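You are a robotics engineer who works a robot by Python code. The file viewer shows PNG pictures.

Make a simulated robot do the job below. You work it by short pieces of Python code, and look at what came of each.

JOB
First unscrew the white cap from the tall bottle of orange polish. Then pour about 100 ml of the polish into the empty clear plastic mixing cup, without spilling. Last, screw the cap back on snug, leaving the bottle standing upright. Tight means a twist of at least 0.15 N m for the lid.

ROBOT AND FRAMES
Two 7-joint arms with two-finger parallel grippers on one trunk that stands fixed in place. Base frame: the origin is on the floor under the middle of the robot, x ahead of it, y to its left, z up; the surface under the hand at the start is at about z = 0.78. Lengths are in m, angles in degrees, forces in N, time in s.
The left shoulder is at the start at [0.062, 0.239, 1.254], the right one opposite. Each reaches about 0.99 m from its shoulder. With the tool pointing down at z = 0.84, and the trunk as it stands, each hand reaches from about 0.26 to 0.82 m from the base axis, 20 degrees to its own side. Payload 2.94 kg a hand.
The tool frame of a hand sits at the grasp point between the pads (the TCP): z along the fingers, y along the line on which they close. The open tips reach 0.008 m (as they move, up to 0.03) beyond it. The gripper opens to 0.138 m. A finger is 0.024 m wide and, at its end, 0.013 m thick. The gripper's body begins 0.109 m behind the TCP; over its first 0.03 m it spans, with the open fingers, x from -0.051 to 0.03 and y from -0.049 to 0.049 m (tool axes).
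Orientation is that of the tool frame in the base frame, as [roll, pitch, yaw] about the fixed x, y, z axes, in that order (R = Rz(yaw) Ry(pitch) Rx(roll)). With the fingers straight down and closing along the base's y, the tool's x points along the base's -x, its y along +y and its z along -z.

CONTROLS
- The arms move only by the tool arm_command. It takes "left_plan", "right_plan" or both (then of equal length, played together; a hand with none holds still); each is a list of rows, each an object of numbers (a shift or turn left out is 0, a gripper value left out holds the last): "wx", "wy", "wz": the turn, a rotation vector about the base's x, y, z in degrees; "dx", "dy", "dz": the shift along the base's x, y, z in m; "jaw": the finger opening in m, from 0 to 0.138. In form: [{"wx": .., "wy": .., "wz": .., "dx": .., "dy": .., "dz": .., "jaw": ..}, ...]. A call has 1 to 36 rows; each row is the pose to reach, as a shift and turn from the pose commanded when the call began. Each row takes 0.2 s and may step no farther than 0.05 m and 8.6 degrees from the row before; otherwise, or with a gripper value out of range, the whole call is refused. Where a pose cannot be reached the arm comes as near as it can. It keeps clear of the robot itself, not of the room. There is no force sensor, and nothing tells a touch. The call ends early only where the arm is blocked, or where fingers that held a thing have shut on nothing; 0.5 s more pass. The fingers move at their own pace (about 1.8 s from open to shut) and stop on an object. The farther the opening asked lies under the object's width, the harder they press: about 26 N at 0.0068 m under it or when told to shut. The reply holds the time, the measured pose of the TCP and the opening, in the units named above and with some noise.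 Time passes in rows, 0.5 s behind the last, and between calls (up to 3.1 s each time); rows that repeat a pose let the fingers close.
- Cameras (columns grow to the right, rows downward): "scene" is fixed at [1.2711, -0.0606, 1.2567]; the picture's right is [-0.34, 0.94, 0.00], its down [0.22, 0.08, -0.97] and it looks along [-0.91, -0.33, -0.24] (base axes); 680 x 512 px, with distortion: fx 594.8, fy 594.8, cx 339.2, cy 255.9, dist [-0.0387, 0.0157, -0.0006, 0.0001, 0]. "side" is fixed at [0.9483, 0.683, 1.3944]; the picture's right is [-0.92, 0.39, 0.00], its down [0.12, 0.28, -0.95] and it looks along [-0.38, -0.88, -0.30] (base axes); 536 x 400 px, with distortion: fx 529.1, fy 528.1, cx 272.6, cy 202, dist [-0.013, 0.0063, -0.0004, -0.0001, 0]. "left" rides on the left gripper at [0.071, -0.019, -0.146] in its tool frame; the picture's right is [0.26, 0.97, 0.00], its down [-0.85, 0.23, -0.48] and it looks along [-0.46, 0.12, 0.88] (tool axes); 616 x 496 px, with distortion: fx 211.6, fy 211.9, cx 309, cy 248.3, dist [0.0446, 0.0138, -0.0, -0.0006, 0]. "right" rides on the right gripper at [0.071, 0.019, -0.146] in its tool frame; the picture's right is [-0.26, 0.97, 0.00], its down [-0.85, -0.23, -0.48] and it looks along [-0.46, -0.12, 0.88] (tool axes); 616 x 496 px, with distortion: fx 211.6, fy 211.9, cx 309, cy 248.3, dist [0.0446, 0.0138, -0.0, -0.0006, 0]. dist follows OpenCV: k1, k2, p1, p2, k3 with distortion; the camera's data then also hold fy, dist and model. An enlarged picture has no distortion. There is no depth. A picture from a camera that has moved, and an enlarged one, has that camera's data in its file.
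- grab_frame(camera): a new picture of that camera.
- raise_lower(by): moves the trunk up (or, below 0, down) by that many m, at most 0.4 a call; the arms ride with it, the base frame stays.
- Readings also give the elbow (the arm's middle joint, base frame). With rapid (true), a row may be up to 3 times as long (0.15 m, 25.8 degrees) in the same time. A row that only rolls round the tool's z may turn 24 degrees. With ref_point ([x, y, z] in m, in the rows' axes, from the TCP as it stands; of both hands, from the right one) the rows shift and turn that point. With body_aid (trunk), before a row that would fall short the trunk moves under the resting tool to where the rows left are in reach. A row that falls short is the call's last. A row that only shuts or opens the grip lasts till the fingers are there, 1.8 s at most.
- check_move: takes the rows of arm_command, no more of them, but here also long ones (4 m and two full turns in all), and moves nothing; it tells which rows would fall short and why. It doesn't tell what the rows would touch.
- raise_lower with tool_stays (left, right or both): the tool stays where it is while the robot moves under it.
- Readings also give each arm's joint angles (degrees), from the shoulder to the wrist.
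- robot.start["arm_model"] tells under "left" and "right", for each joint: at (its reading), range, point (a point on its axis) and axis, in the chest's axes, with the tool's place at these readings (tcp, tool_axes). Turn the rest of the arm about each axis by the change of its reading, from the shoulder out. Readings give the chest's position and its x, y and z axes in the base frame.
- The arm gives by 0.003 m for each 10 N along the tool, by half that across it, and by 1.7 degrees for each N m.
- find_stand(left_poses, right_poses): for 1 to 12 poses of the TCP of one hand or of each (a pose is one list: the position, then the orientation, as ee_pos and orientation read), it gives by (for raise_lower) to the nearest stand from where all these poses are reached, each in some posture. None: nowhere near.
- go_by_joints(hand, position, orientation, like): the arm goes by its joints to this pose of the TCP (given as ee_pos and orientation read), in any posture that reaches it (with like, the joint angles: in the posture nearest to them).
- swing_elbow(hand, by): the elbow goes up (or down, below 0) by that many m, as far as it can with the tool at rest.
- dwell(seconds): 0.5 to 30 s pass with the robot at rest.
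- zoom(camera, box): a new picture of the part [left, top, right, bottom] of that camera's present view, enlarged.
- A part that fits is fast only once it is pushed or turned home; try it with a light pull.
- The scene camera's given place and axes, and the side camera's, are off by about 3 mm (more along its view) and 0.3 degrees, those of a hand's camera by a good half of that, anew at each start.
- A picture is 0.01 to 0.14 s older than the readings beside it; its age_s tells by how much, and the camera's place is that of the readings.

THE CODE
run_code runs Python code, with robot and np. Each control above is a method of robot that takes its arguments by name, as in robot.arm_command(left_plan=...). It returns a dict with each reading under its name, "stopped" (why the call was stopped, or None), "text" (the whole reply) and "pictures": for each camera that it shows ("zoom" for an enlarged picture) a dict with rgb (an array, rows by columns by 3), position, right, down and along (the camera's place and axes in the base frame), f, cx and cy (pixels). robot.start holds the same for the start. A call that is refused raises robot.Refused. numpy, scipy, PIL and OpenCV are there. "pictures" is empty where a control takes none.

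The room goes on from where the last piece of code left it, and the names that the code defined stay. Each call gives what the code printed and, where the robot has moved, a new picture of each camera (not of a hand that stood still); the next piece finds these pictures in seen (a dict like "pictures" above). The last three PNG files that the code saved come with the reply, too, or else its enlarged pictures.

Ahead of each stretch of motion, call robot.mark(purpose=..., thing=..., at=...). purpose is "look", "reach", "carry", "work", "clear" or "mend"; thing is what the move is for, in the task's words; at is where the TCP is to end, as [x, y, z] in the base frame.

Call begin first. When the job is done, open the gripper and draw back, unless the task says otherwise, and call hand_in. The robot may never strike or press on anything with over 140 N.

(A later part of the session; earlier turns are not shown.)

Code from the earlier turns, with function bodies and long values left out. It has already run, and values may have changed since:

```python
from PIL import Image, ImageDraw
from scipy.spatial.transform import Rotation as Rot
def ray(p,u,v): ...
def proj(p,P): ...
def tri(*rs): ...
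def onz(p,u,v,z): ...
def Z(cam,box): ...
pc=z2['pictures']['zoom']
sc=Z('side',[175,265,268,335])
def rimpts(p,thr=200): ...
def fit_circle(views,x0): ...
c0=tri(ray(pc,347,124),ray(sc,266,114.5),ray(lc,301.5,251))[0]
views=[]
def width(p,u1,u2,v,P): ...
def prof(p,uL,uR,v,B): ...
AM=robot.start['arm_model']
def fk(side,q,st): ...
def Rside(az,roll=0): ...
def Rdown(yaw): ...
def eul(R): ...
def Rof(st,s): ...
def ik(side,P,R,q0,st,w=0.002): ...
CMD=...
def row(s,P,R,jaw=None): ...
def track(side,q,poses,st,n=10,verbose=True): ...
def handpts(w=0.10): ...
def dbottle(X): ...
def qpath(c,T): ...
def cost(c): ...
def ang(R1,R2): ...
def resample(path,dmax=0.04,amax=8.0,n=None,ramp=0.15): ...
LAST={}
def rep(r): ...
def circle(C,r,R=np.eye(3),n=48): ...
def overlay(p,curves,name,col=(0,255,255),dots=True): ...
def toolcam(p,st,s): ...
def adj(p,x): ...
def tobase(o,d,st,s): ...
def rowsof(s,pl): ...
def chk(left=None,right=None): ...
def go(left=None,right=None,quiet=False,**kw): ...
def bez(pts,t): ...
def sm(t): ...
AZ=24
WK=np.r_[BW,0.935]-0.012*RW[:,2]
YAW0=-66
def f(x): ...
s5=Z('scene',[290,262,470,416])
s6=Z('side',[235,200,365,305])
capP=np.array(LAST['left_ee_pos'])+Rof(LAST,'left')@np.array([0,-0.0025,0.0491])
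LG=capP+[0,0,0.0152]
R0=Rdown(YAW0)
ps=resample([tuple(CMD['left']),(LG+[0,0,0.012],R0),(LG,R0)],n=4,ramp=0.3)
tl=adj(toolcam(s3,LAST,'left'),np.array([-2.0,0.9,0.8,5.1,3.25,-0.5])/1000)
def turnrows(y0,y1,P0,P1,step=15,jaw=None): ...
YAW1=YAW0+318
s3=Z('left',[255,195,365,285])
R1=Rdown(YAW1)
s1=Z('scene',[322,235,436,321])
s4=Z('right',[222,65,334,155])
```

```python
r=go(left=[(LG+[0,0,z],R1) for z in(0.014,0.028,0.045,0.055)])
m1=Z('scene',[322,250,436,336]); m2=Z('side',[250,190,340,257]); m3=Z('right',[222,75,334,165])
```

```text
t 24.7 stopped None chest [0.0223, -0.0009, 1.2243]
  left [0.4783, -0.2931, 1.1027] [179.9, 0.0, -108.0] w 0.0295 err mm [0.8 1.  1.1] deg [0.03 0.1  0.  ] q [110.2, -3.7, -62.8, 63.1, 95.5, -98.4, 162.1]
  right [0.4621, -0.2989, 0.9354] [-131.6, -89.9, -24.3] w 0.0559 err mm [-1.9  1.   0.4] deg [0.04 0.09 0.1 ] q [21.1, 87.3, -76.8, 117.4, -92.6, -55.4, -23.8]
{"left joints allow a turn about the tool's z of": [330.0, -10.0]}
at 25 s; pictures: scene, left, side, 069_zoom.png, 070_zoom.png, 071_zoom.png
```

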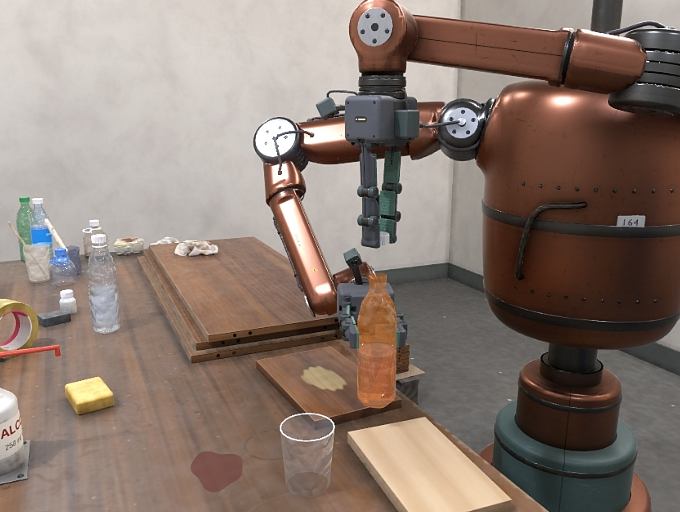

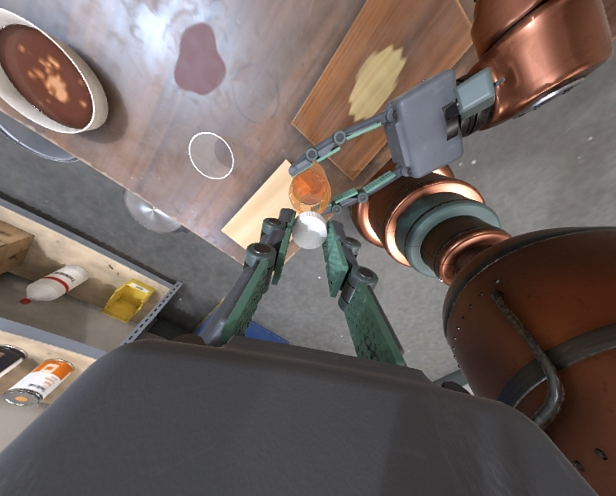

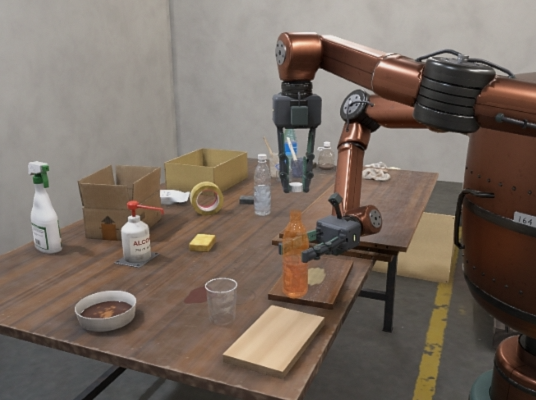

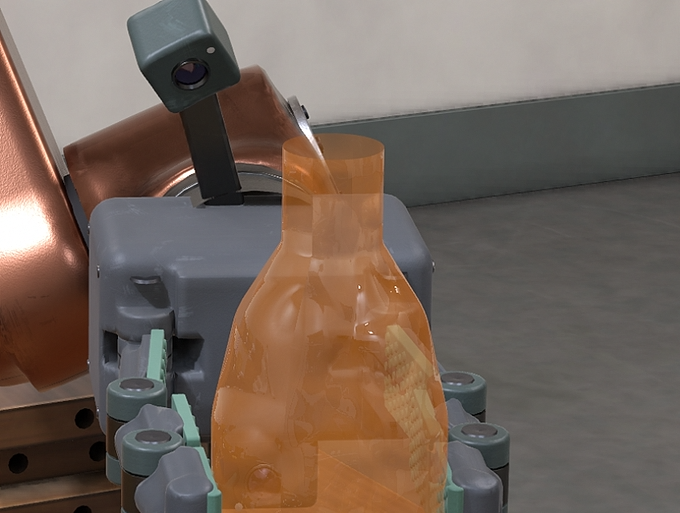

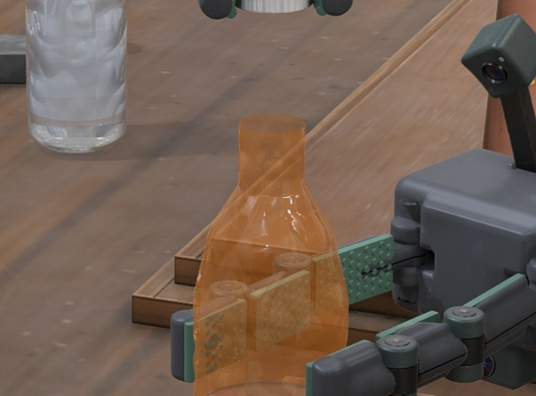

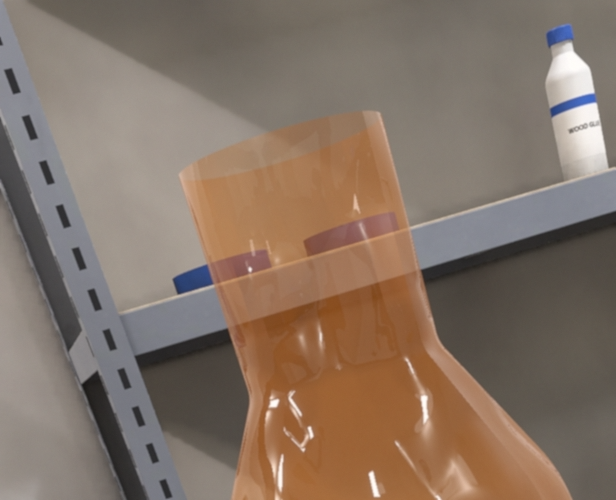

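```python
MOUTH_PIC=m3; ST_OPEN=dict(LAST); OPEN_PICS=dict(m1=m1,m2=m2,m3=m3)
def fix(p,cam):
    q=dict(p); o={'scene':(17.5/3520,-3/3520),'side':(8/3130,-3.3/3130)}[cam]
    q['cx']=p['cx']+o[0]*p['f']*0.8; q['cy']=p['cy']+o[1]*p['f']*0.8; return q
M=tri(ray(fix(m1,'scene'),333.5,147.5),ray(fix(m2,'side'),272,123));print('mouth',M)
Rr=Rof(LAST,'right');Pr=np.array(LAST['right_ee_pos'])
print('mouth in tool',Rr.T@(M[0]-Pr))
Lq=tri(ray(fix(s5,'scene'),329,291.5),ray(fix(s6,'side'),250,227.5));print('liq',Lq,Rr.T@(Lq[0]-Pr))
Bt=tri(ray(fix(s5,'scene'),327,447),ray(fix(s6,'side'),250,344));print('bot',Bt,Rr.T@(Bt[0]-Pr))
lc2=Z('left',[160,112,262,196])
u,v=rimpts(lc2,200);k=[i for i in range(len(u)) if abs(np.linalg.norm(onz(lc2,u[i],v[i],0.863)[:2]-c0[:2])-0.034)<0.009]
vw=(lc2,(u[k],v[k]))
print('cup',fit_circle([vw,views[2]],[*c0,.034]),fit_circle([(fix(pc,'scene'),views[0][1]),(fix(sc,'side'),views[1][1]),vw],[*c0,.034]),fit_circle([(fix(pc,'scene'),views[0][1]),(fix(sc,'side'),views[1][1])],[*c0,.034]))
for a in [(282,385,147),(281,384,240),(262,404,272),(240,424,305),(228,435,340),(219,441,380),(213,446,420),(210,448,470)]:
    z,rr_=prof(fix(m1,'scene'),*a,M[0][:2]);print(round(z-M[0][2],4),round(rr_,4))
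for a in [(265,393,291),(263,392,360),(263,391,447),(280,376,468)]:
    z,rr_=prof(fix(s5,'scene'),*a,M[0][:2]);print(round(z-M[0][2],4),round(rr_,4))
q1_=Z('scene',[320,330,434,416]);q2_=Z('side',[250,235,340,302])
```

```text
mouth (array([ 0.4773, -0.2931,  1.0285]), [0.0003359632153177825, 0.00033596321531783387])
mouth in tool [0.0931 0.0008 0.0161]
liq (array([ 0.4765, -0.2932,  0.912 ]), [9.34833332708739e-05, 9.34833332707984e-05]) [-0.0234  0.0007  0.0155]
bot (array([ 0.4754, -0.2934,  0.8352]), [0.0001792591662284238, 0.00017925916622846822]) [-0.1002  0.0005  0.0145]
cup (array([ 0.6374, -0.3384,  0.8612,  0.0345]), np.float64(0.0007196741672961943)) (array([ 0.6371, -0.3384,  0.8622,  0.0344]), np.float64(0.0006232679520744785)) (array([ 0.6364, -0.3383,  0.862 ,  0.0343]), np.float64(0.0005823030774895523))
-0.0002 0.0124
-0.0237 0.0125
-0.0318 0.0173
-0.0403 0.0224
-0.0492 0.0253
-0.0596 0.0272
-0.07 0.0286
-0.083 0.0294
-0.1159 0.0286
-0.1492 0.0291
-0.1922 0.0292
-0.2027 0.022
at 25 s; pictures: 073_zoom.png, 074_zoom.png, 075_zoom.png
```

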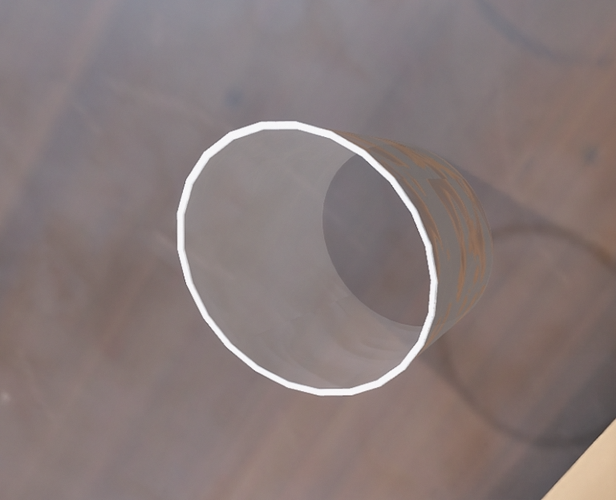

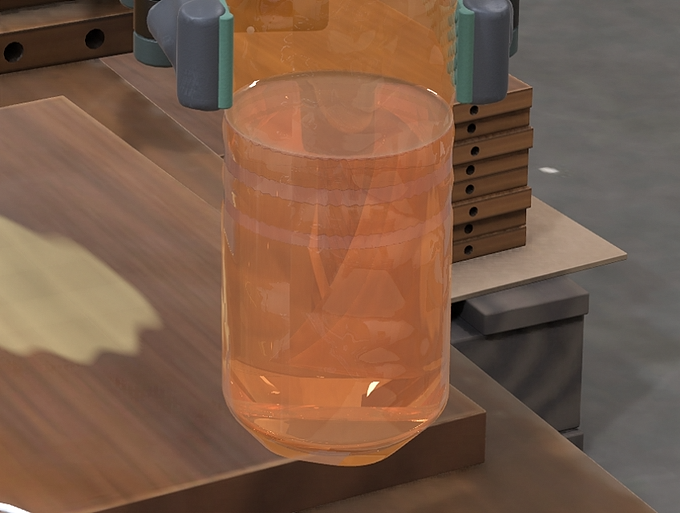

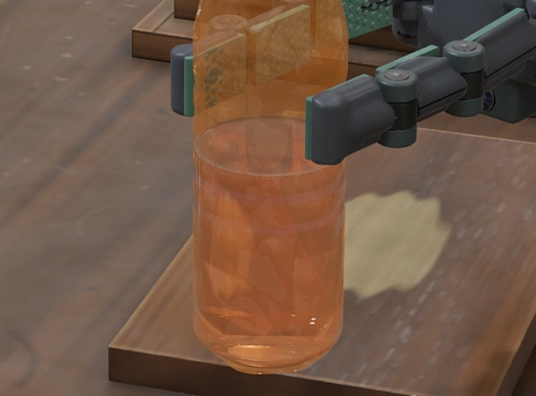

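```python
CUP=np.array([0.637,-0.3384,0.862]); 
sP=np.array([0,.0237,.0318,.0403,.0492,.0596,.07,.083,.116,.192,.203]); rP=np.array([.0124,.0125,.0173,.0224,.0253,.0272,.0285,.029,.0288,.029,.022])
def vol_keep(th,wall=0.0006,head=0):
    s=np.linspace(0,0.2015,2000); r=np.interp(s,sP,rP)-wall; t=np.radians(th)
    # liquid where -s cos t + y sin t < -r0 sin t + head
    yl=(-(r[0])*np.sin(t)+head+s*np.cos(t))/np.sin(t); c=np.clip(yl/r,-1,1)
    A=r*r*(np.pi/2+np.arcsin(c)+c*np.sqrt(1-c*c)); return np.trapezoid(A,s)*1e6
def vol_up(sl,wall=0.0006):
    s=np.linspace(sl,0.2015,1000); return np.trapezoid(np.pi*(np.interp(s,sP,rP)-wall)**2,s)*1e6
V0=vol_up(0.1165);print('V0',V0,'full',vol_up(0))
print([(t,round(V0-vol_keep(t))) for t in range(76,94)])
LIP=np.array([0.0931,0.0008-0.0124,0.0161]); U=np.array([np.cos(np.radians(AZ+90)),np.sin(np.radians(AZ+90)),0])
def pourpose(th):
    R=Rside(AZ,-th); h=np.interp(th,[50,60,70,80,90],[0.075,0.052,0.034,0.022,0.018])
    return CUP-0.007*U+[0,0,h]-R@LIP,R
ss=np.linspace(0,.203,40);aa=np.linspace(0,2*np.pi,24)
BP=np.array([[0.0931-s,0.0008+np.interp(s,sP,rP)*np.cos(a),0.016+np.interp(s,sP,rP)*np.sin(a)] for s in ss for a in aa])
HP=np.array([[x,y,z] for x in(-.014,.014) for y in(-.05,.05) for z in(.03,0,-.03,-.06,-.09)]+[[x,y,z] for x in(-.051,.03) for y in(-.05,.05) for z in(-.11,-.18)]+[[.09,.02,-.146]])
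def dcup(X):
    return np.hypot(np.maximum(np.hypot(X[:,0]-CUP[0],X[:,1]-CUP[1])-0.0355,0),np.maximum(X[:,2]-CUP[2]-0.001,0)).min()
Pe,Re=pourpose(60)
def viapose(t):
    return bez([WK,WK+[0.05,-0.09,0],Pe+[-0.025,-0.045,0.03],Pe],t),Rside(AZ,-60*t**1.5)
pathP=[viapose(t) for t in np.linspace(0,1,41)]+[pourpose(t) for t in np.linspace(61,74,14)]
q=np.array(LAST['right_joint angles'])
def j6axis(q,st):
    m=AM['right'];R=np.eye(3)
    for i in range(5): R=R@Rot.from_rotvec(np.array(m['axis'][i])*np.radians(q[i]-m['at'][i])).as_matrix()
    return np.array(st['chest axes']).T@R@np.array(m['axis'][5])
for P,R in pathP[::4]+[pourpose(t) for t in(74,80,85,90,94)]:
    q,e,_=ik('right',P,R,q,LAST); w=fk('right',q,LAST)[2][5]
    print(P,'cup %.3f %.3f'%(dcup(P+BP@R.T),dcup(P+HP@R.T)),'zmin %.3f %.3f'%((P+BP@R.T)[:,2].min(),(P+HP@R.T)[:,2].min()),'housing',w-0.14*j6axis(q,LAST),q.round())
posesP=resample(pathP,dmax=0.028,amax=5.5,ramp=0.25);print(len(posesP),chk(right=posesP+[pourpose(94)]))
```

```text
V0 209.28416843111634 full 412.49478622506376
[(76, -121), (77, -111), (78, -99), (79, -85), (80, -69), (81, -52), (82, -34), (83, -15), (84, 4), (85, 23), (86, 42), (87, 61), (88, 80), (89, 98), (90, 116), (91, 133), (92, 149), (93, 163)]
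[ 0.464  -0.2999  0.935 ] cup 0.100 0.107 zmin 0.825 0.884 housing [ 0.2813 -0.5213  0.8784] [ 21.  87. -77. 117. -93. -56. -24.]
[ 0.481  -0.3266  0.9342] cup 0.076 0.095 zmin 0.824 0.882 housing [ 0.3005 -0.5532  0.8926] [ 23.  89. -76. 113. -95. -55. -19.]
[ 0.5012 -0.3523  0.9319] cup 0.054 0.088 zmin 0.821 0.876 housing [ 0.3223 -0.5824  0.9055] [ 24.  89. -76. 109. -97. -53. -16.]
[ 0.5238 -0.3762  0.9282] cup 0.038 0.083 zmin 0.816 0.869 housing [ 0.3457 -0.6082  0.9169] [  26.   89.  -76.  104. -100.  -52.  -15.]
[ 0.5475 -0.3976  0.9234] cup 0.032 0.056 zmin 0.812 0.861 housing [ 0.3696 -0.63    0.9263] [  28.   88.  -75.   98. -103.  -51.  -14.]
[ 0.5715 -0.4157  0.9175] cup 0.034 0.035 zmin 0.807 0.852 housing [ 0.3933 -0.6473  0.9334] [  30.   86.  -75.   92. -106.  -50.  -15.]
[ 0.5948 -0.4298  0.9107] cup 0.040 0.022 zmin 0.804 0.842 housing [ 0.4158 -0.6597  0.9379] [  32.   84.  -75.   87. -109.  -49.  -17.]
[ 0.6163 -0.439   0.9031] cup 0.043 0.023 zmin 0.801 0.833 housing [ 0.4365 -0.667   0.9395] [  34.   81.  -75.   82. -111.  -48.  -20.]
[ 0.6351 -0.4427  0.895 ] cup 0.041 0.017 zmin 0.800 0.824 housing [ 0.4545 -0.6689  0.9378] [  35.   79.  -75.   78. -114.  -47.  -25.]
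[ 0.6501 -0.44    0.8864] cup 0.032 0.020 zmin 0.801 0.815 housing [ 0.469  -0.6652  0.9325] [  36.   76.  -74.   74. -115.  -47.  -32.]
[ 0.6603 -0.4303  0.8775] cup 0.017 0.022 zmin 0.804 0.809 housing [ 0.4793 -0.6557  0.9233] [  36.   74.  -73.   73. -116.  -46.  -41.]
[ 0.6612 -0.4324  0.8764] cup 0.015 0.027 zmin 0.808 0.809 housing [ 0.48   -0.6573  0.9236] [  36.   74.  -73.   72. -117.  -46.  -44.]
[ 0.662  -0.4342  0.8755] cup 0.013 0.032 zmin 0.813 0.810 housing [ 0.4806 -0.6587  0.9238] [  36.   73.  -72.   72. -117.  -46.  -48.]
[ 0.6626 -0.4355  0.8759] cup 0.011 0.036 zmin 0.819 0.813 housing [ 0.4811 -0.6597  0.9251] [  36.   73.  -72.   71. -118.  -46.  -51.]
[ 0.6628 -0.436   0.8767] cup 0.011 0.038 zmin 0.823 0.815 housing [ 0.4813 -0.6601  0.9263] [  36.   73.  -72.   71. -118.  -45.  -53.]
[ 0.6633 -0.4369  0.8793] cup 0.010 0.044 zmin 0.835 0.821 housing [ 0.4816 -0.6608  0.9296] [  35.   74.  -71.   72. -118.  -45.  -59.]
[ 0.6633 -0.437   0.8854] cup 0.011 0.048 zmin 0.849 0.831 housing [ 0.4816 -0.6608  0.9359] [  35.   74.  -70.   73. -118.  -44.  -64.]
[ 0.663  -0.4364  0.8916] cup 0.012 0.052 zmin 0.864 0.842 housing [ 0.4813 -0.6602  0.9419] [  35.   75.  -69.   74. -118.  -44.  -69.]
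[ 0.6626 -0.4354  0.8981] cup 0.015 0.054 zmin 0.869 0.846 housing [ 0.481  -0.6594  0.948 ] [  35.   76.  -69.   75. -118.  -43.  -73.]
21 every row is in reach
at 25 s; pictures: scene, side
```

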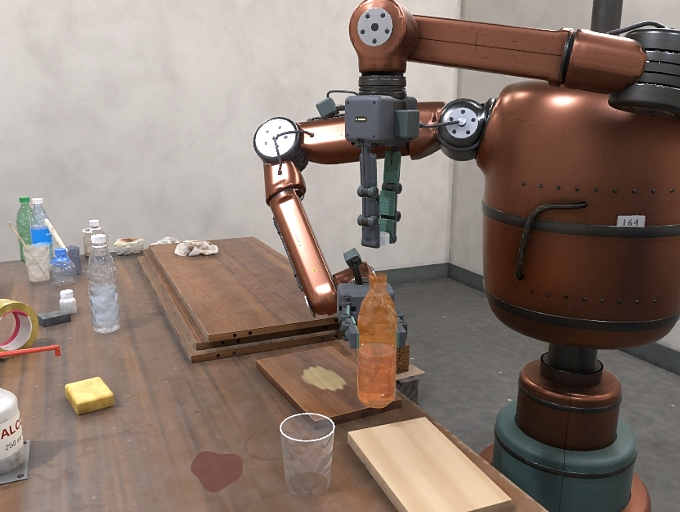

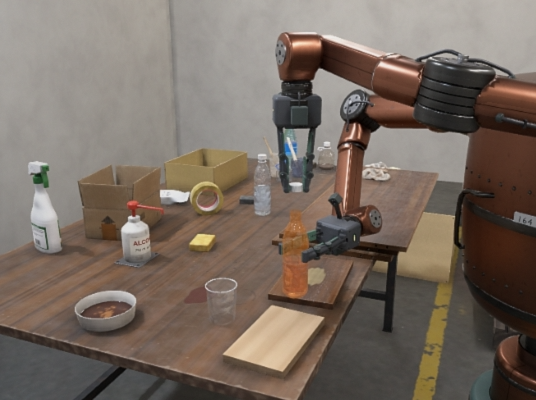

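```python
def pourpose(th):
    R=Rside(AZ,-th); h=np.interp(th,[50,60,70,80,90],[0.085,0.062,0.040,0.024,0.018])
    return CUP-0.007*U+[0,0,h]-R@LIP,R
Pe,Re=pourpose(60)
def viapose(t):
    return bez([WK,WK+[0.045,-0.10,0],Pe+[-0.03,-0.065,0.035],Pe],t),Rside(AZ,-60*t**1.5)
pathP=[viapose(t) for t in np.linspace(0,1,41)]+[pourpose(t) for t in np.linspace(61,76,16)]
print(min(dcup(P+HP@R.T) for P,R in pathP),min(dcup(P+BP@R.T) for P,R in pathP),min((P+BP@R.T)[:,2].min() for P,R in pathP))
posesP=resample(pathP,dmax=0.028,amax=5.5,ramp=0.28)
robot.mark(purpose='carry',thing='open bottle of orange polish, to the mixing cup',at=posesP[-1][0].tolist())
r=go(right=posesP)
p1=Z('scene',[130,330,372,512]); p2=Z('side',[150,235,284,335]); p3=Z('right',[100,40,400,280])
```

```text
0.022493049839440893 0.013390700390011447 0.8110364529805346
t 30.3 stopped None chest [0.0223, -0.001, 1.2248]
  left [0.4781, -0.2933, 1.1024] [179.9, 0.0, -108.0] w 0.0295 err mm [0.6 0.8 0.8] deg [0.03 0.1  0.  ] q [110.1, -3.8, -62.8, 63.1, 95.5, -98.4, 162.1]
  right [0.6633, -0.4356, 0.8803] [90.1, -14.0, 114.1] w 0.0559 err mm [ 0.3  0.8 -0.8] deg [-0.04  0.09  0.12] q [35.4, 73.9, -70.7, 72.1, -118.4, -44.8, -54.9]
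{"right joints allow a turn about the tool's z of": [230.0, -140.0]}
at 30 s; pictures: scene, right, side, 079_zoom.png, 080_zoom.png, 081_zoom.png
```

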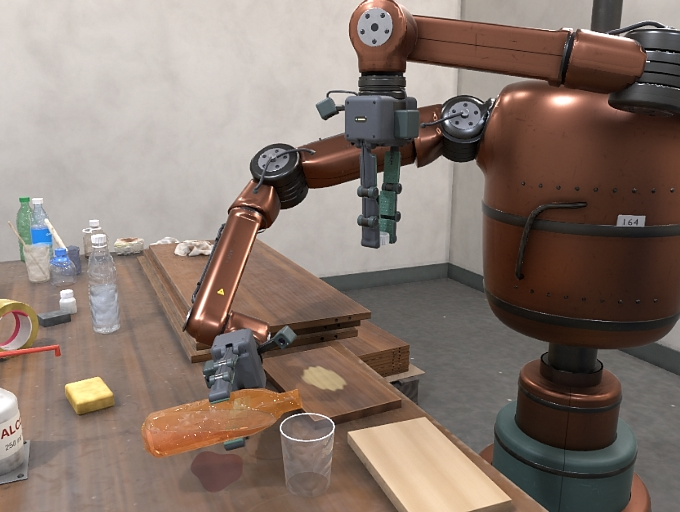

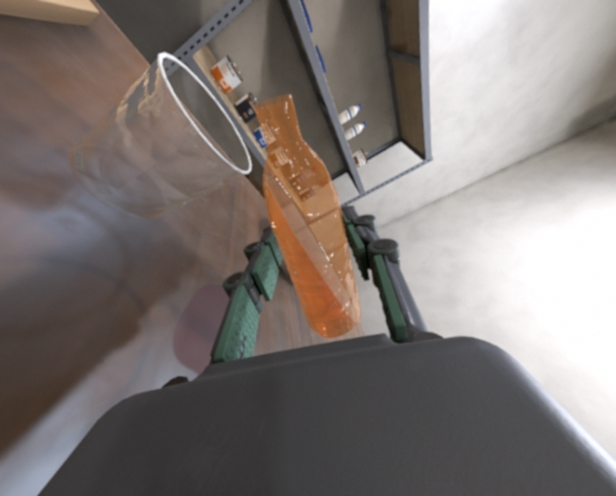

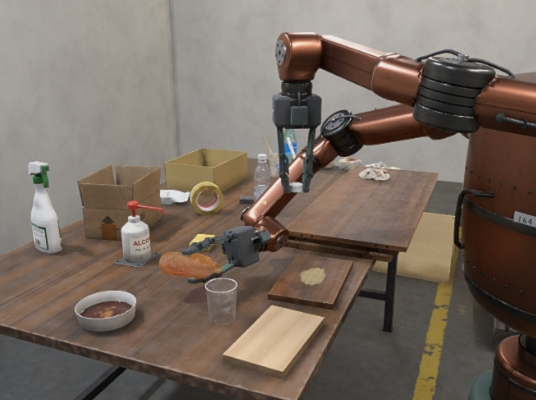

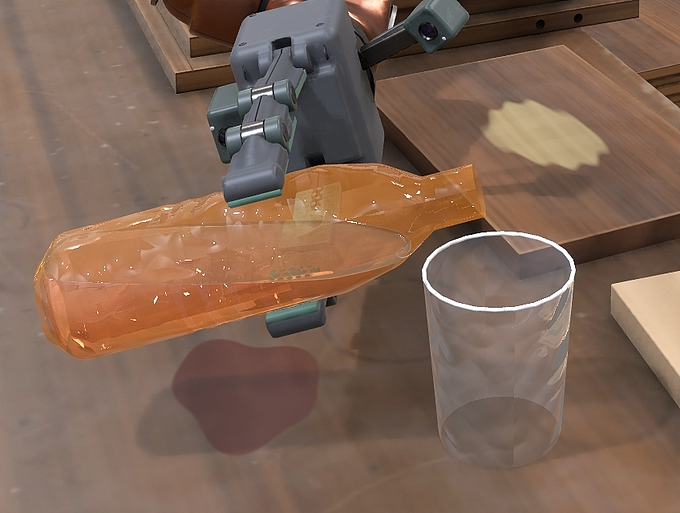

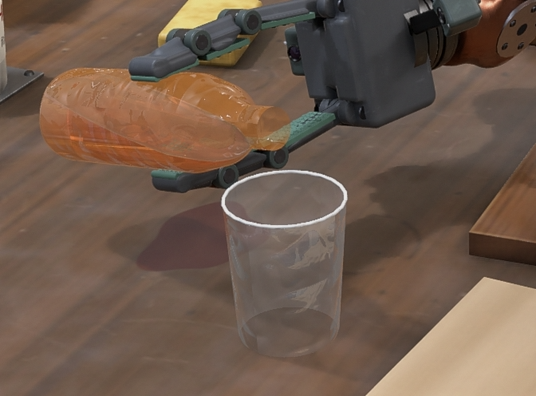

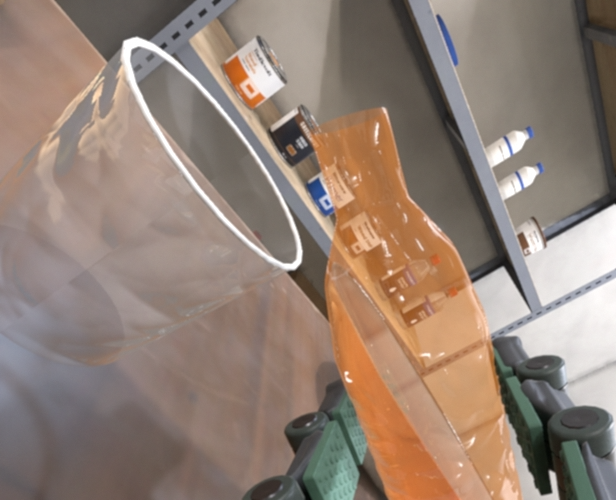

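```python
Lp=tri(ray(fix(p1,'scene'),485,217),ray(fix(p2,'side'),275,151));print('lip',Lp,Lp[0]-CUP)
E1=Z('scene',[250,400,362,512]);E2=Z('side',[175,265,268,335])
assert np.linalg.norm((Lp[0]-CUP)[:2])<0.014
robot.mark(purpose='work',thing='pour about 100 ml of polish into the mixing cup',at=pourpose(89.3)[0].tolist())
ths=[77,78.2,79.4,80.5,81.5,82.3,83,83.5,84,84.4,84.8,85.2,85.5,85.8,86.1,86.4,86.7,87]
r=go(right=[pourpose(t) for t in ths])
p1=Z('scene',[130,330,372,512]); p2=Z('side',[175,265,268,335]); p3=Z('scene',[250,400,362,512])
```

```text
lip (array([ 0.6393, -0.3433,  0.8892]), [2.786077388287289e-05, 2.786077388314546e-05]) [ 0.0023 -0.0049  0.0272]
t 34.2 stopped None chest [0.0223, -0.001, 1.2248]
  left [0.4781, -0.2932, 1.1024] [179.9, 0.0, -108.0] w 0.0295 err mm [0.6 0.9 0.8] deg [0.03 0.1  0.  ] q [110.1, -3.8, -62.8, 63.1, 95.5, -98.4, 162.1]
  right [0.6632, -0.4372, 0.8875] [90.1, -3.3, 114.1] w 0.0559 err mm [-0.  -0.4 -1. ] deg [0.23 0.21 0.11] q [34.7, 74.9, -69.0, 73.6, -118.9, -43.5, -65.3]
{"right joints allow a turn about the tool's z of": [240.0, -130.0]}
at 34 s; pictures: scene, right, side, 086_zoom.png, 087_zoom.png, 088_zoom.png
```

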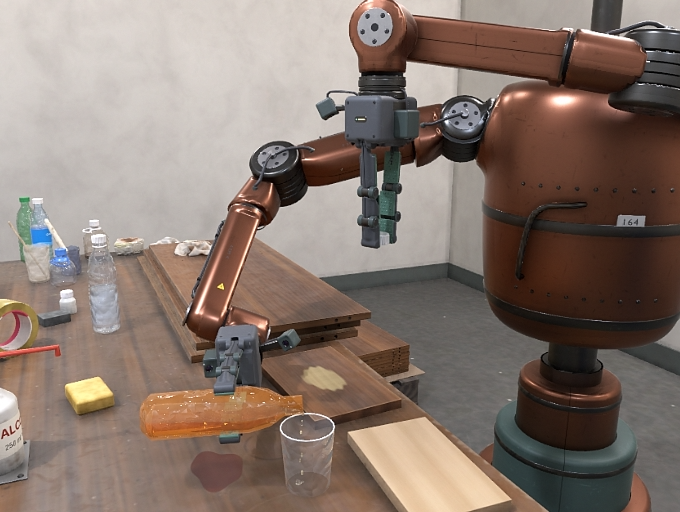

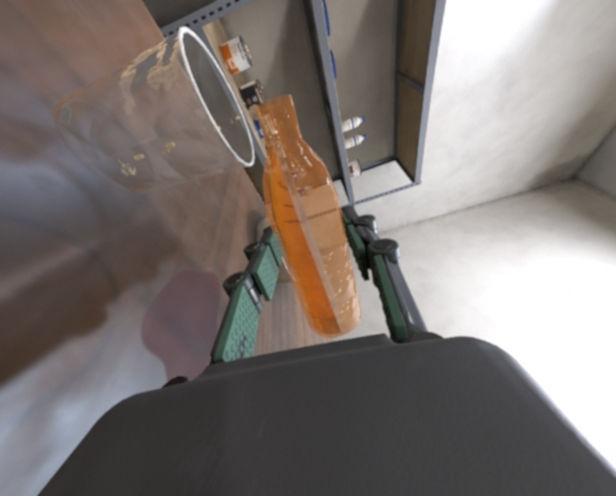

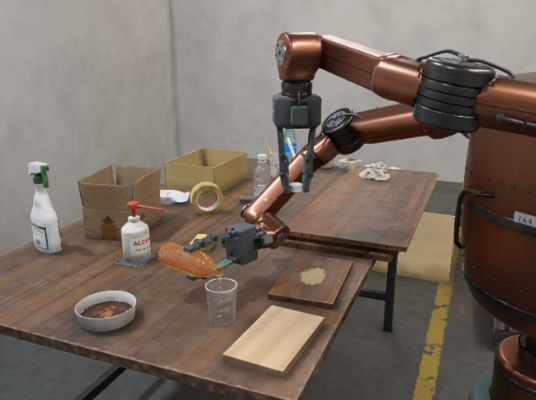

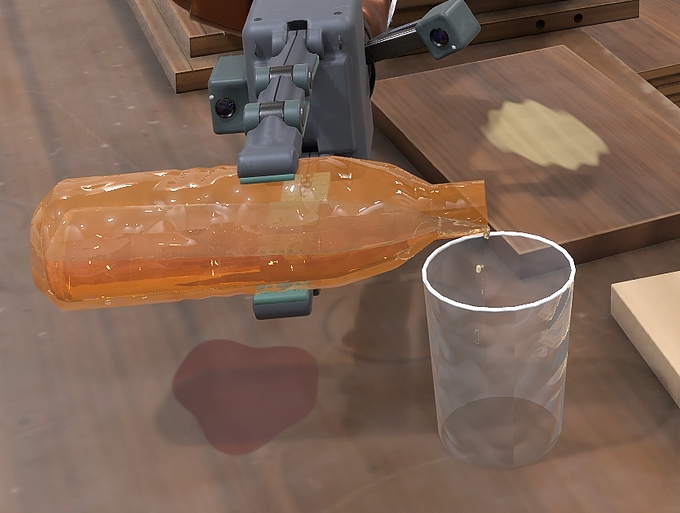

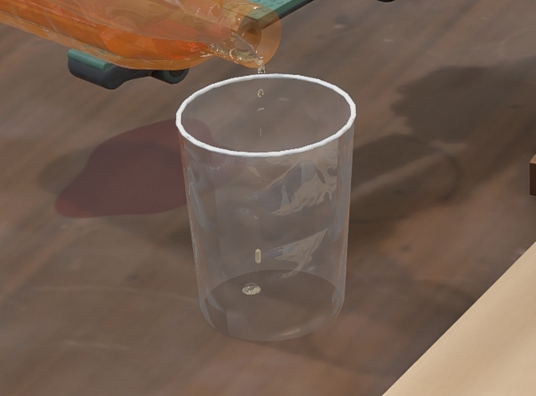

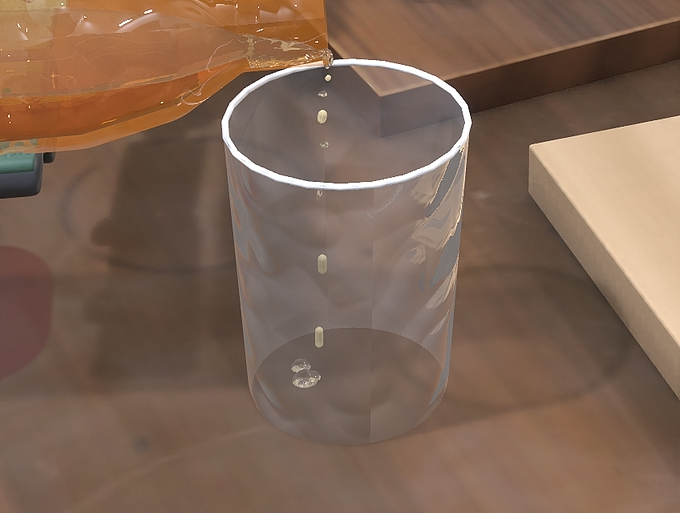

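```python
p0=Z('scene',[250,400,362,512])
_pp=pourpose
def pourpose(th):
    P,R=_pp(th); return P+U*np.interp(th,[87,89],[0,0.002]),R
r=go(right=[pourpose(t) for t in np.linspace(87.25,89,8)])
p2=Z('right',[30,10,330,250]); p3=Z('scene',[250,400,362,512])
```

```text
t 39.1 stopped None chest [0.0222, -0.001, 1.2248]
  left [0.478, -0.2932, 1.1025] [179.9, 0.0, -108.0] w 0.0295 err mm [0.5 0.9 0.9] deg [0.03 0.1  0.  ] q [110.1, -3.8, -62.8, 63.1, 95.5, -98.4, 162.1]
  right [0.6616, -0.4344, 0.8917] [90.1, -1.3, 114.1] w 0.0559 err mm [-0.7  0.3  1.1] deg [0.23 0.21 0.1 ] q [34.3, 75.1, -68.5, 74.3, -118.7, -43.2, -67.7]
{"right joints allow a turn about the tool's z of": [240.0, -130.0]}
at 39 s; pictures: scene, side, 090_zoom.png, 092_zoom.png, 093_zoom.png
```

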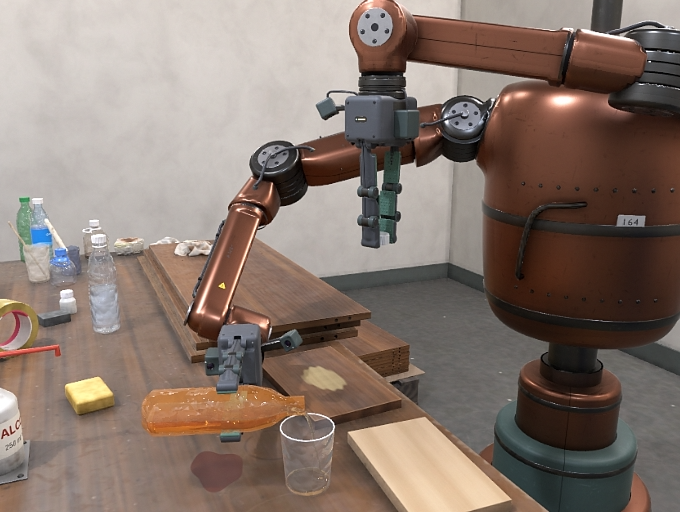

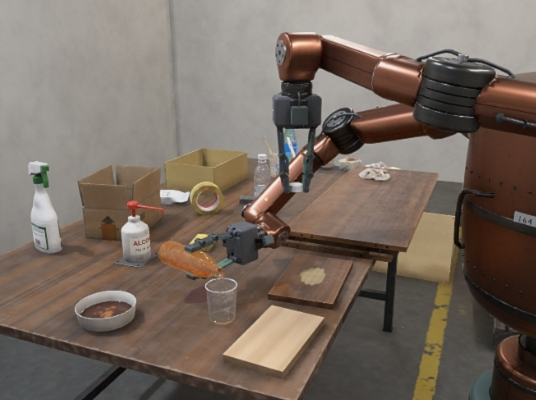

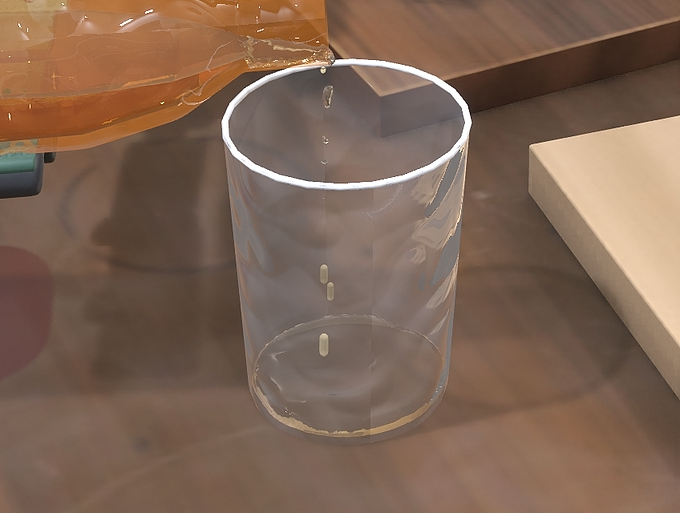

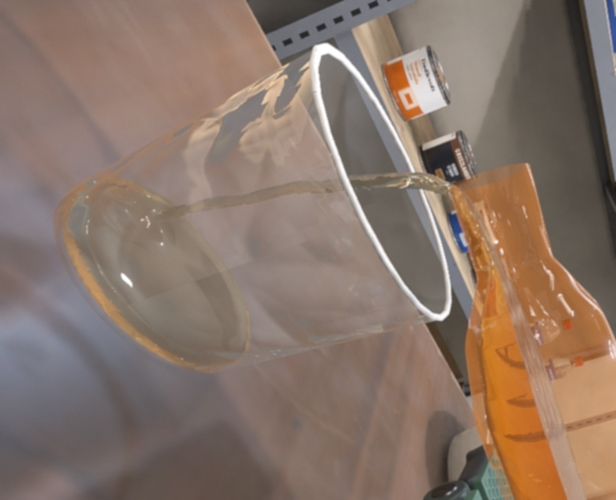

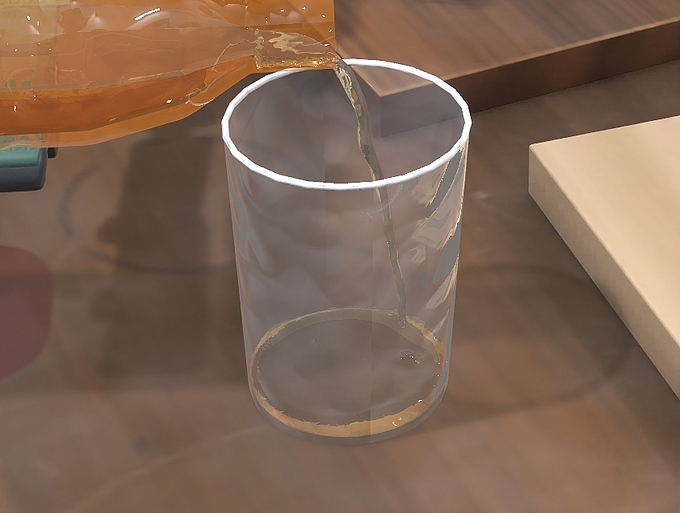

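```python
p0=Z('scene',[250,400,362,512])
r=go(right=[pourpose(t) for t in np.linspace(89.15,90.8,12)])
p2=Z('right',[30,10,330,250]); p3=Z('scene',[250,400,362,512]); p4=Z('side',[175,265,268,335])
# cup model in the scene camera
cs=fit_circle([(fix(pc,'scene'),views[0][1]),(fix(sc,'side'),views[1][1])],[*c0,.034])[0]
F=fix(pc,'scene')
for z,rr_ in[(cs[2],cs[3]),(0.775,.0305),(0.776,.0305),(0.777,.030),(0.778,.030),(0.779,.030),(0.79,.0305),(0.80,.031),(0.81,.0315),(0.82,.032)]:
    uv=proj(F,circle([cs[0],cs[1],z],rr_,n=200));print(z,rr_,uv.min(0).round(1),uv.max(0).round(1))
Image.fromarray(p0['rgb']).save('a.png');Image.fromarray(p3['rgb']).save('b.png');Image.fromarray(p2['rgb']).save('c.png')
```

```text
t 44.8 stopped None chest [0.0222, -0.001, 1.2248]
  left [0.478, -0.2933, 1.1025] [179.9, 0.0, -108.0] w 0.0295 err mm [0.5 0.8 0.9] deg [0.03 0.1  0.  ] q [110.1, -3.8, -62.8, 63.1, 95.5, -98.4, 162.1]
  right [0.6612, -0.4338, 0.8936] [90.1, 0.6, 114.2] w 0.0559 err mm [-0.9  0.6  0.7] deg [0.14 0.17 0.2 ] q [34.2, 75.3, -68.1, 74.6, -118.9, -43.1, -69.6]
{"right joints allow a turn about the tool's z of": [240.0, -120.0]}
0.8619758868190144 0.03434339185544522 [224.7  61.4] [466.3 186.1]
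0.775 0.0305 [245.1 328.1] [454.1 456.2]
0.776 0.0305 [245.1 325.2] [454.1 453.1]
0.777 0.03 [246.7 323.3] [452.4 448.9]
0.778 0.03 [246.6 320.4] [452.4 445.8]
0.779 0.03 [246.6 317.4] [452.4 442.7]
0.79 0.0305 [244.  284.2] [453.9 409.4]
0.8 0.031 [241.5 253.7] [455.5 379. ]
0.81 0.0315 [238.9 223.1] [457.1 348.4]
0.82 0.032 [236.4 192.4] [458.7 317.6]
at 45 s; pictures: scene, side, a.png, b.png, c.png
```

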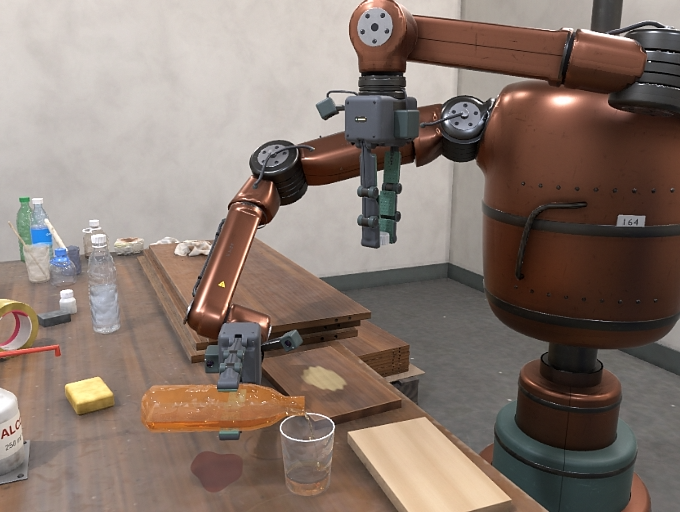

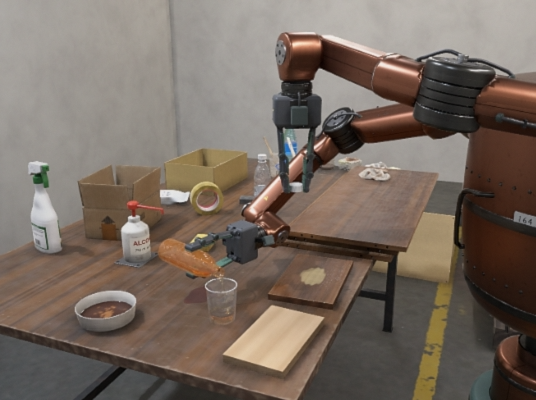

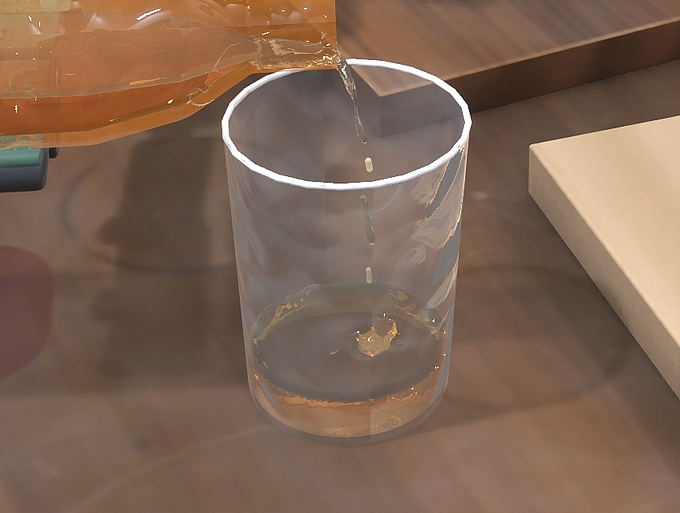

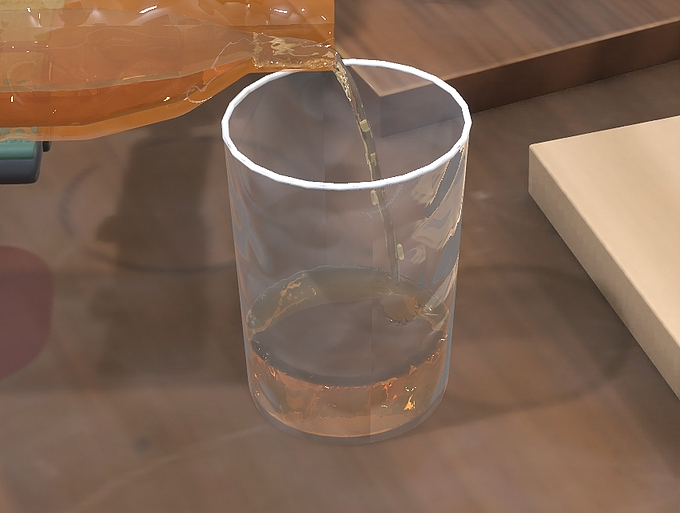

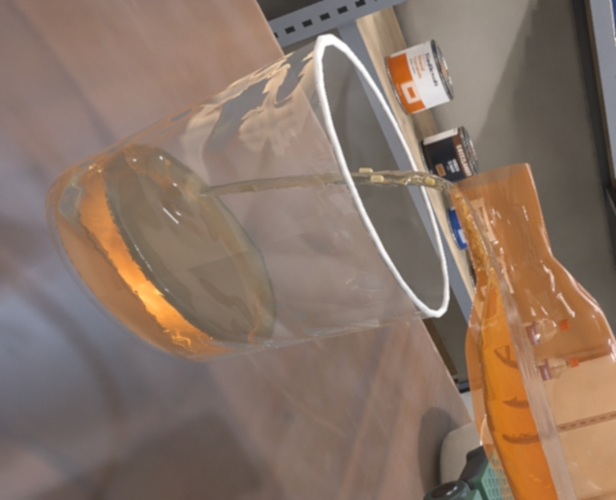

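```python
from scipy.ndimage import gaussian_filter1d
ZF=0.7787
def rin(z): return 0.0281+0.068*(z-0.777)
def cupvol(z): 
    a,b=rin(ZF),rin(z); return np.pi*(z-ZF)*(a*a+a*b+b*b)/3*1e6
zs=np.linspace(0.78,0.85,71); vf=np.array([proj(F,circle([cs[0],cs[1],z],rin(z),n=200))[:,1].max() for z in zs])
def level(p):
    im=p['rgb'].astype(float)[:,325:365]; c=np.median(im[...,0]-im[...,2],axis=1)
    g=gaussian_filter1d(c,2,order=1); v=290+np.argmax(g[290:430]); z=np.interp(-v,-vf,zs); return int(v),round(float(z),4),round(float(cupvol(z)),1)
print(level(p0),level(p3))
p0=Z('scene',[250,400,362,512]); l=level(p0);print('now',l)
tgt=92.5 if l[2]<72 else 92.0
r=go(right=[pourpose(t) for t in np.linspace(90.95,tgt,12)])
p2=Z('right',[30,10,330,250]); p3=Z('scene',[250,400,362,512]);print(level(p3))
```

```text
(401, 0.7917, 33.5) (385, 0.797, 47.9)
now (364, 0.804, 67.3)
t 50.8 stopped None chest [0.0222, -0.001, 1.2248]
  left [0.4781, -0.2933, 1.1024] [179.9, 0.0, -108.0] w 0.0295 err mm [0.6 0.8 0.8] deg [0.03 0.1  0.  ] q [110.1, -3.8, -62.8, 63.1, 95.5, -98.4, 162.1]
  right [0.6611, -0.4328, 0.8947] [89.9, 2.4, 114.2] w 0.0559 err mm [-0.9  1.2 -0.9] deg [ 0.13 -0.05  0.2 ] q [34.1, 75.4, -67.7, 75.0, -118.9, -42.8, -71.6]
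{"right joints allow a turn about the tool's z of": [250.0, -120.0]}
(364, 0.804, 67.3)
at 51 s; pictures: scene, side, 101_zoom.png, 103_zoom.png, 104_zoom.png
```

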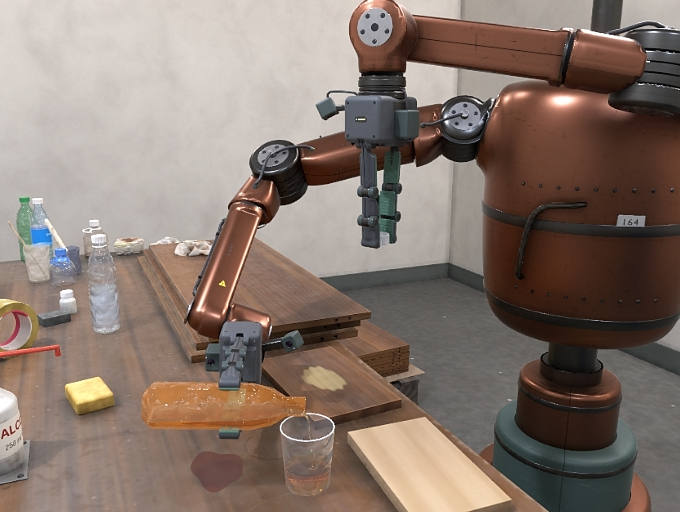

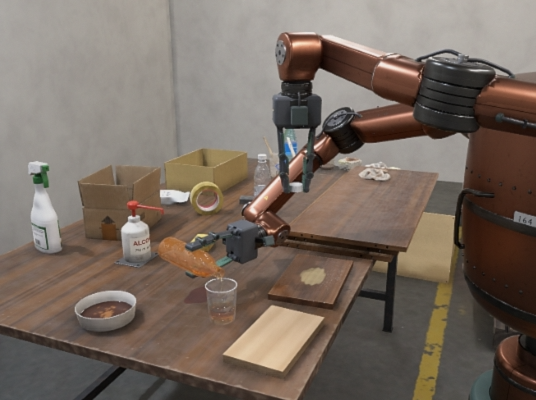

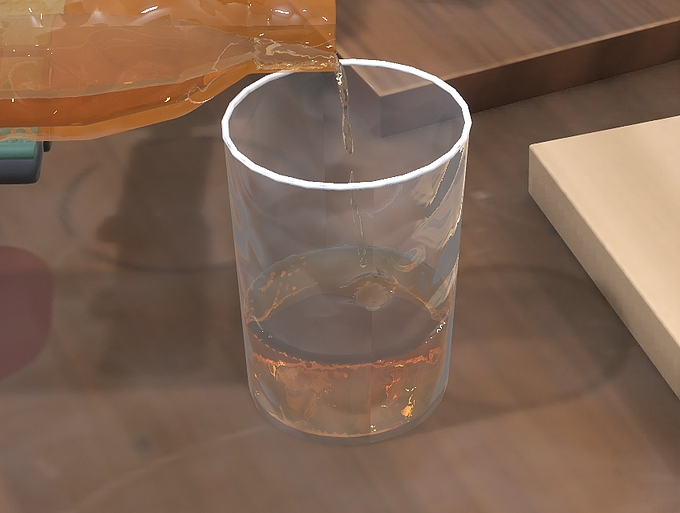

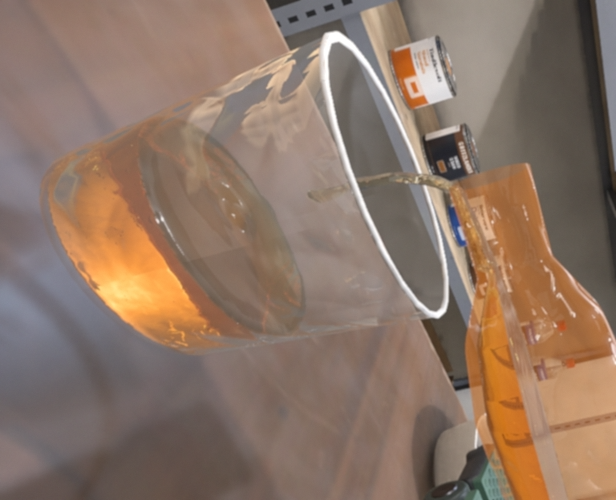

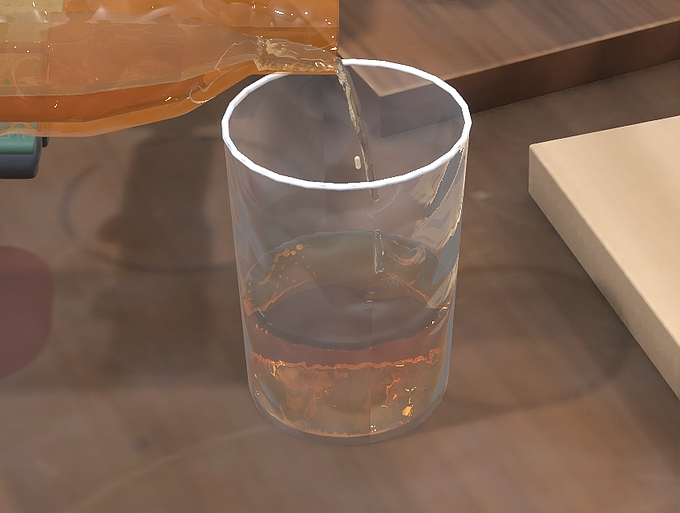

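```python
from scipy.signal import find_peaks
def level(p,dbg=False):
    im=p['rgb'].astype(float)[:,325:365]; c=np.median(im[...,0]-im[...,2],axis=1)
    g=gaussian_filter1d(c,2,order=1); pk,_=find_peaks(g[312:430],height=1.6); 
    if dbg: print([(312+k,round(g[312+k],1)) for k in pk])
    v=312+pk[0]; z=np.interp(-v,-vf,zs); return int(v),round(float(z),4),round(float(cupvol(z)),1)
print(level(p0,1),level(p3,1))
p0=Z('scene',[250,400,362,512]); l=level(p0,1);print('now',l)
v=l[2] if 88<l[2]<110 else 96
n=int(np.clip(round((98.5-v)/3.0/0.2),0,14))
ths=[92.5+0.08*(i+1) for i in range(n)]; t0=ths[-1] if ths else 92.5
ths+=list(t0-np.cumsum([0.7,1.5,2.2,2.6,2.6,2.6,2.4,1.9]))
r=go(right=[pourpose(t) for t in ths]); TH=ths[-1];print(n,TH)
p2=Z('right',[30,10,330,250]); p3=Z('scene',[250,400,362,512]);print(level(p3,1))
```

```text
[(np.int64(364), np.float64(8.7))]
[(np.int64(349), np.float64(4.9)), (np.int64(364), np.float64(5.9))]
(364, 0.804, 67.3) (349, 0.809, 81.4)
[(np.int64(332), np.float64(6.4)), (np.int64(363), np.float64(6.1))]
now (332, 0.8146, 97.8)
t 56.2 stopped None chest [0.0222, -0.001, 1.2248]
  left [0.478, -0.2932, 1.1025] [179.9, 0.0, -108.0] w 0.0295 err mm [0.5 0.9 0.9] deg [0.03 0.1  0.  ] q [110.1, -3.7, -62.8, 63.1, 95.5, -98.4, 162.1]
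  right [0.662, -0.4361, 0.8811] [89.8, -13.8, 114.1] w 0.0559 err mm [-1.   0.3 -0. ] deg [-0.03 -0.23  0.05] q [34.8, 74.0, -69.8, 72.5, -118.4, -44.6, -55.4]
{"right joints allow a turn about the tool's z of": [230.0, -140.0]}
1 76.08
[(np.int64(327), np.float64(5.7)), (np.int64(363), np.float64(2.9))]
(327, 0.8162, 102.6)
at 56 s; pictures: scene, right, side, 106_zoom.png, 108_zoom.png, 109_zoom.png
```

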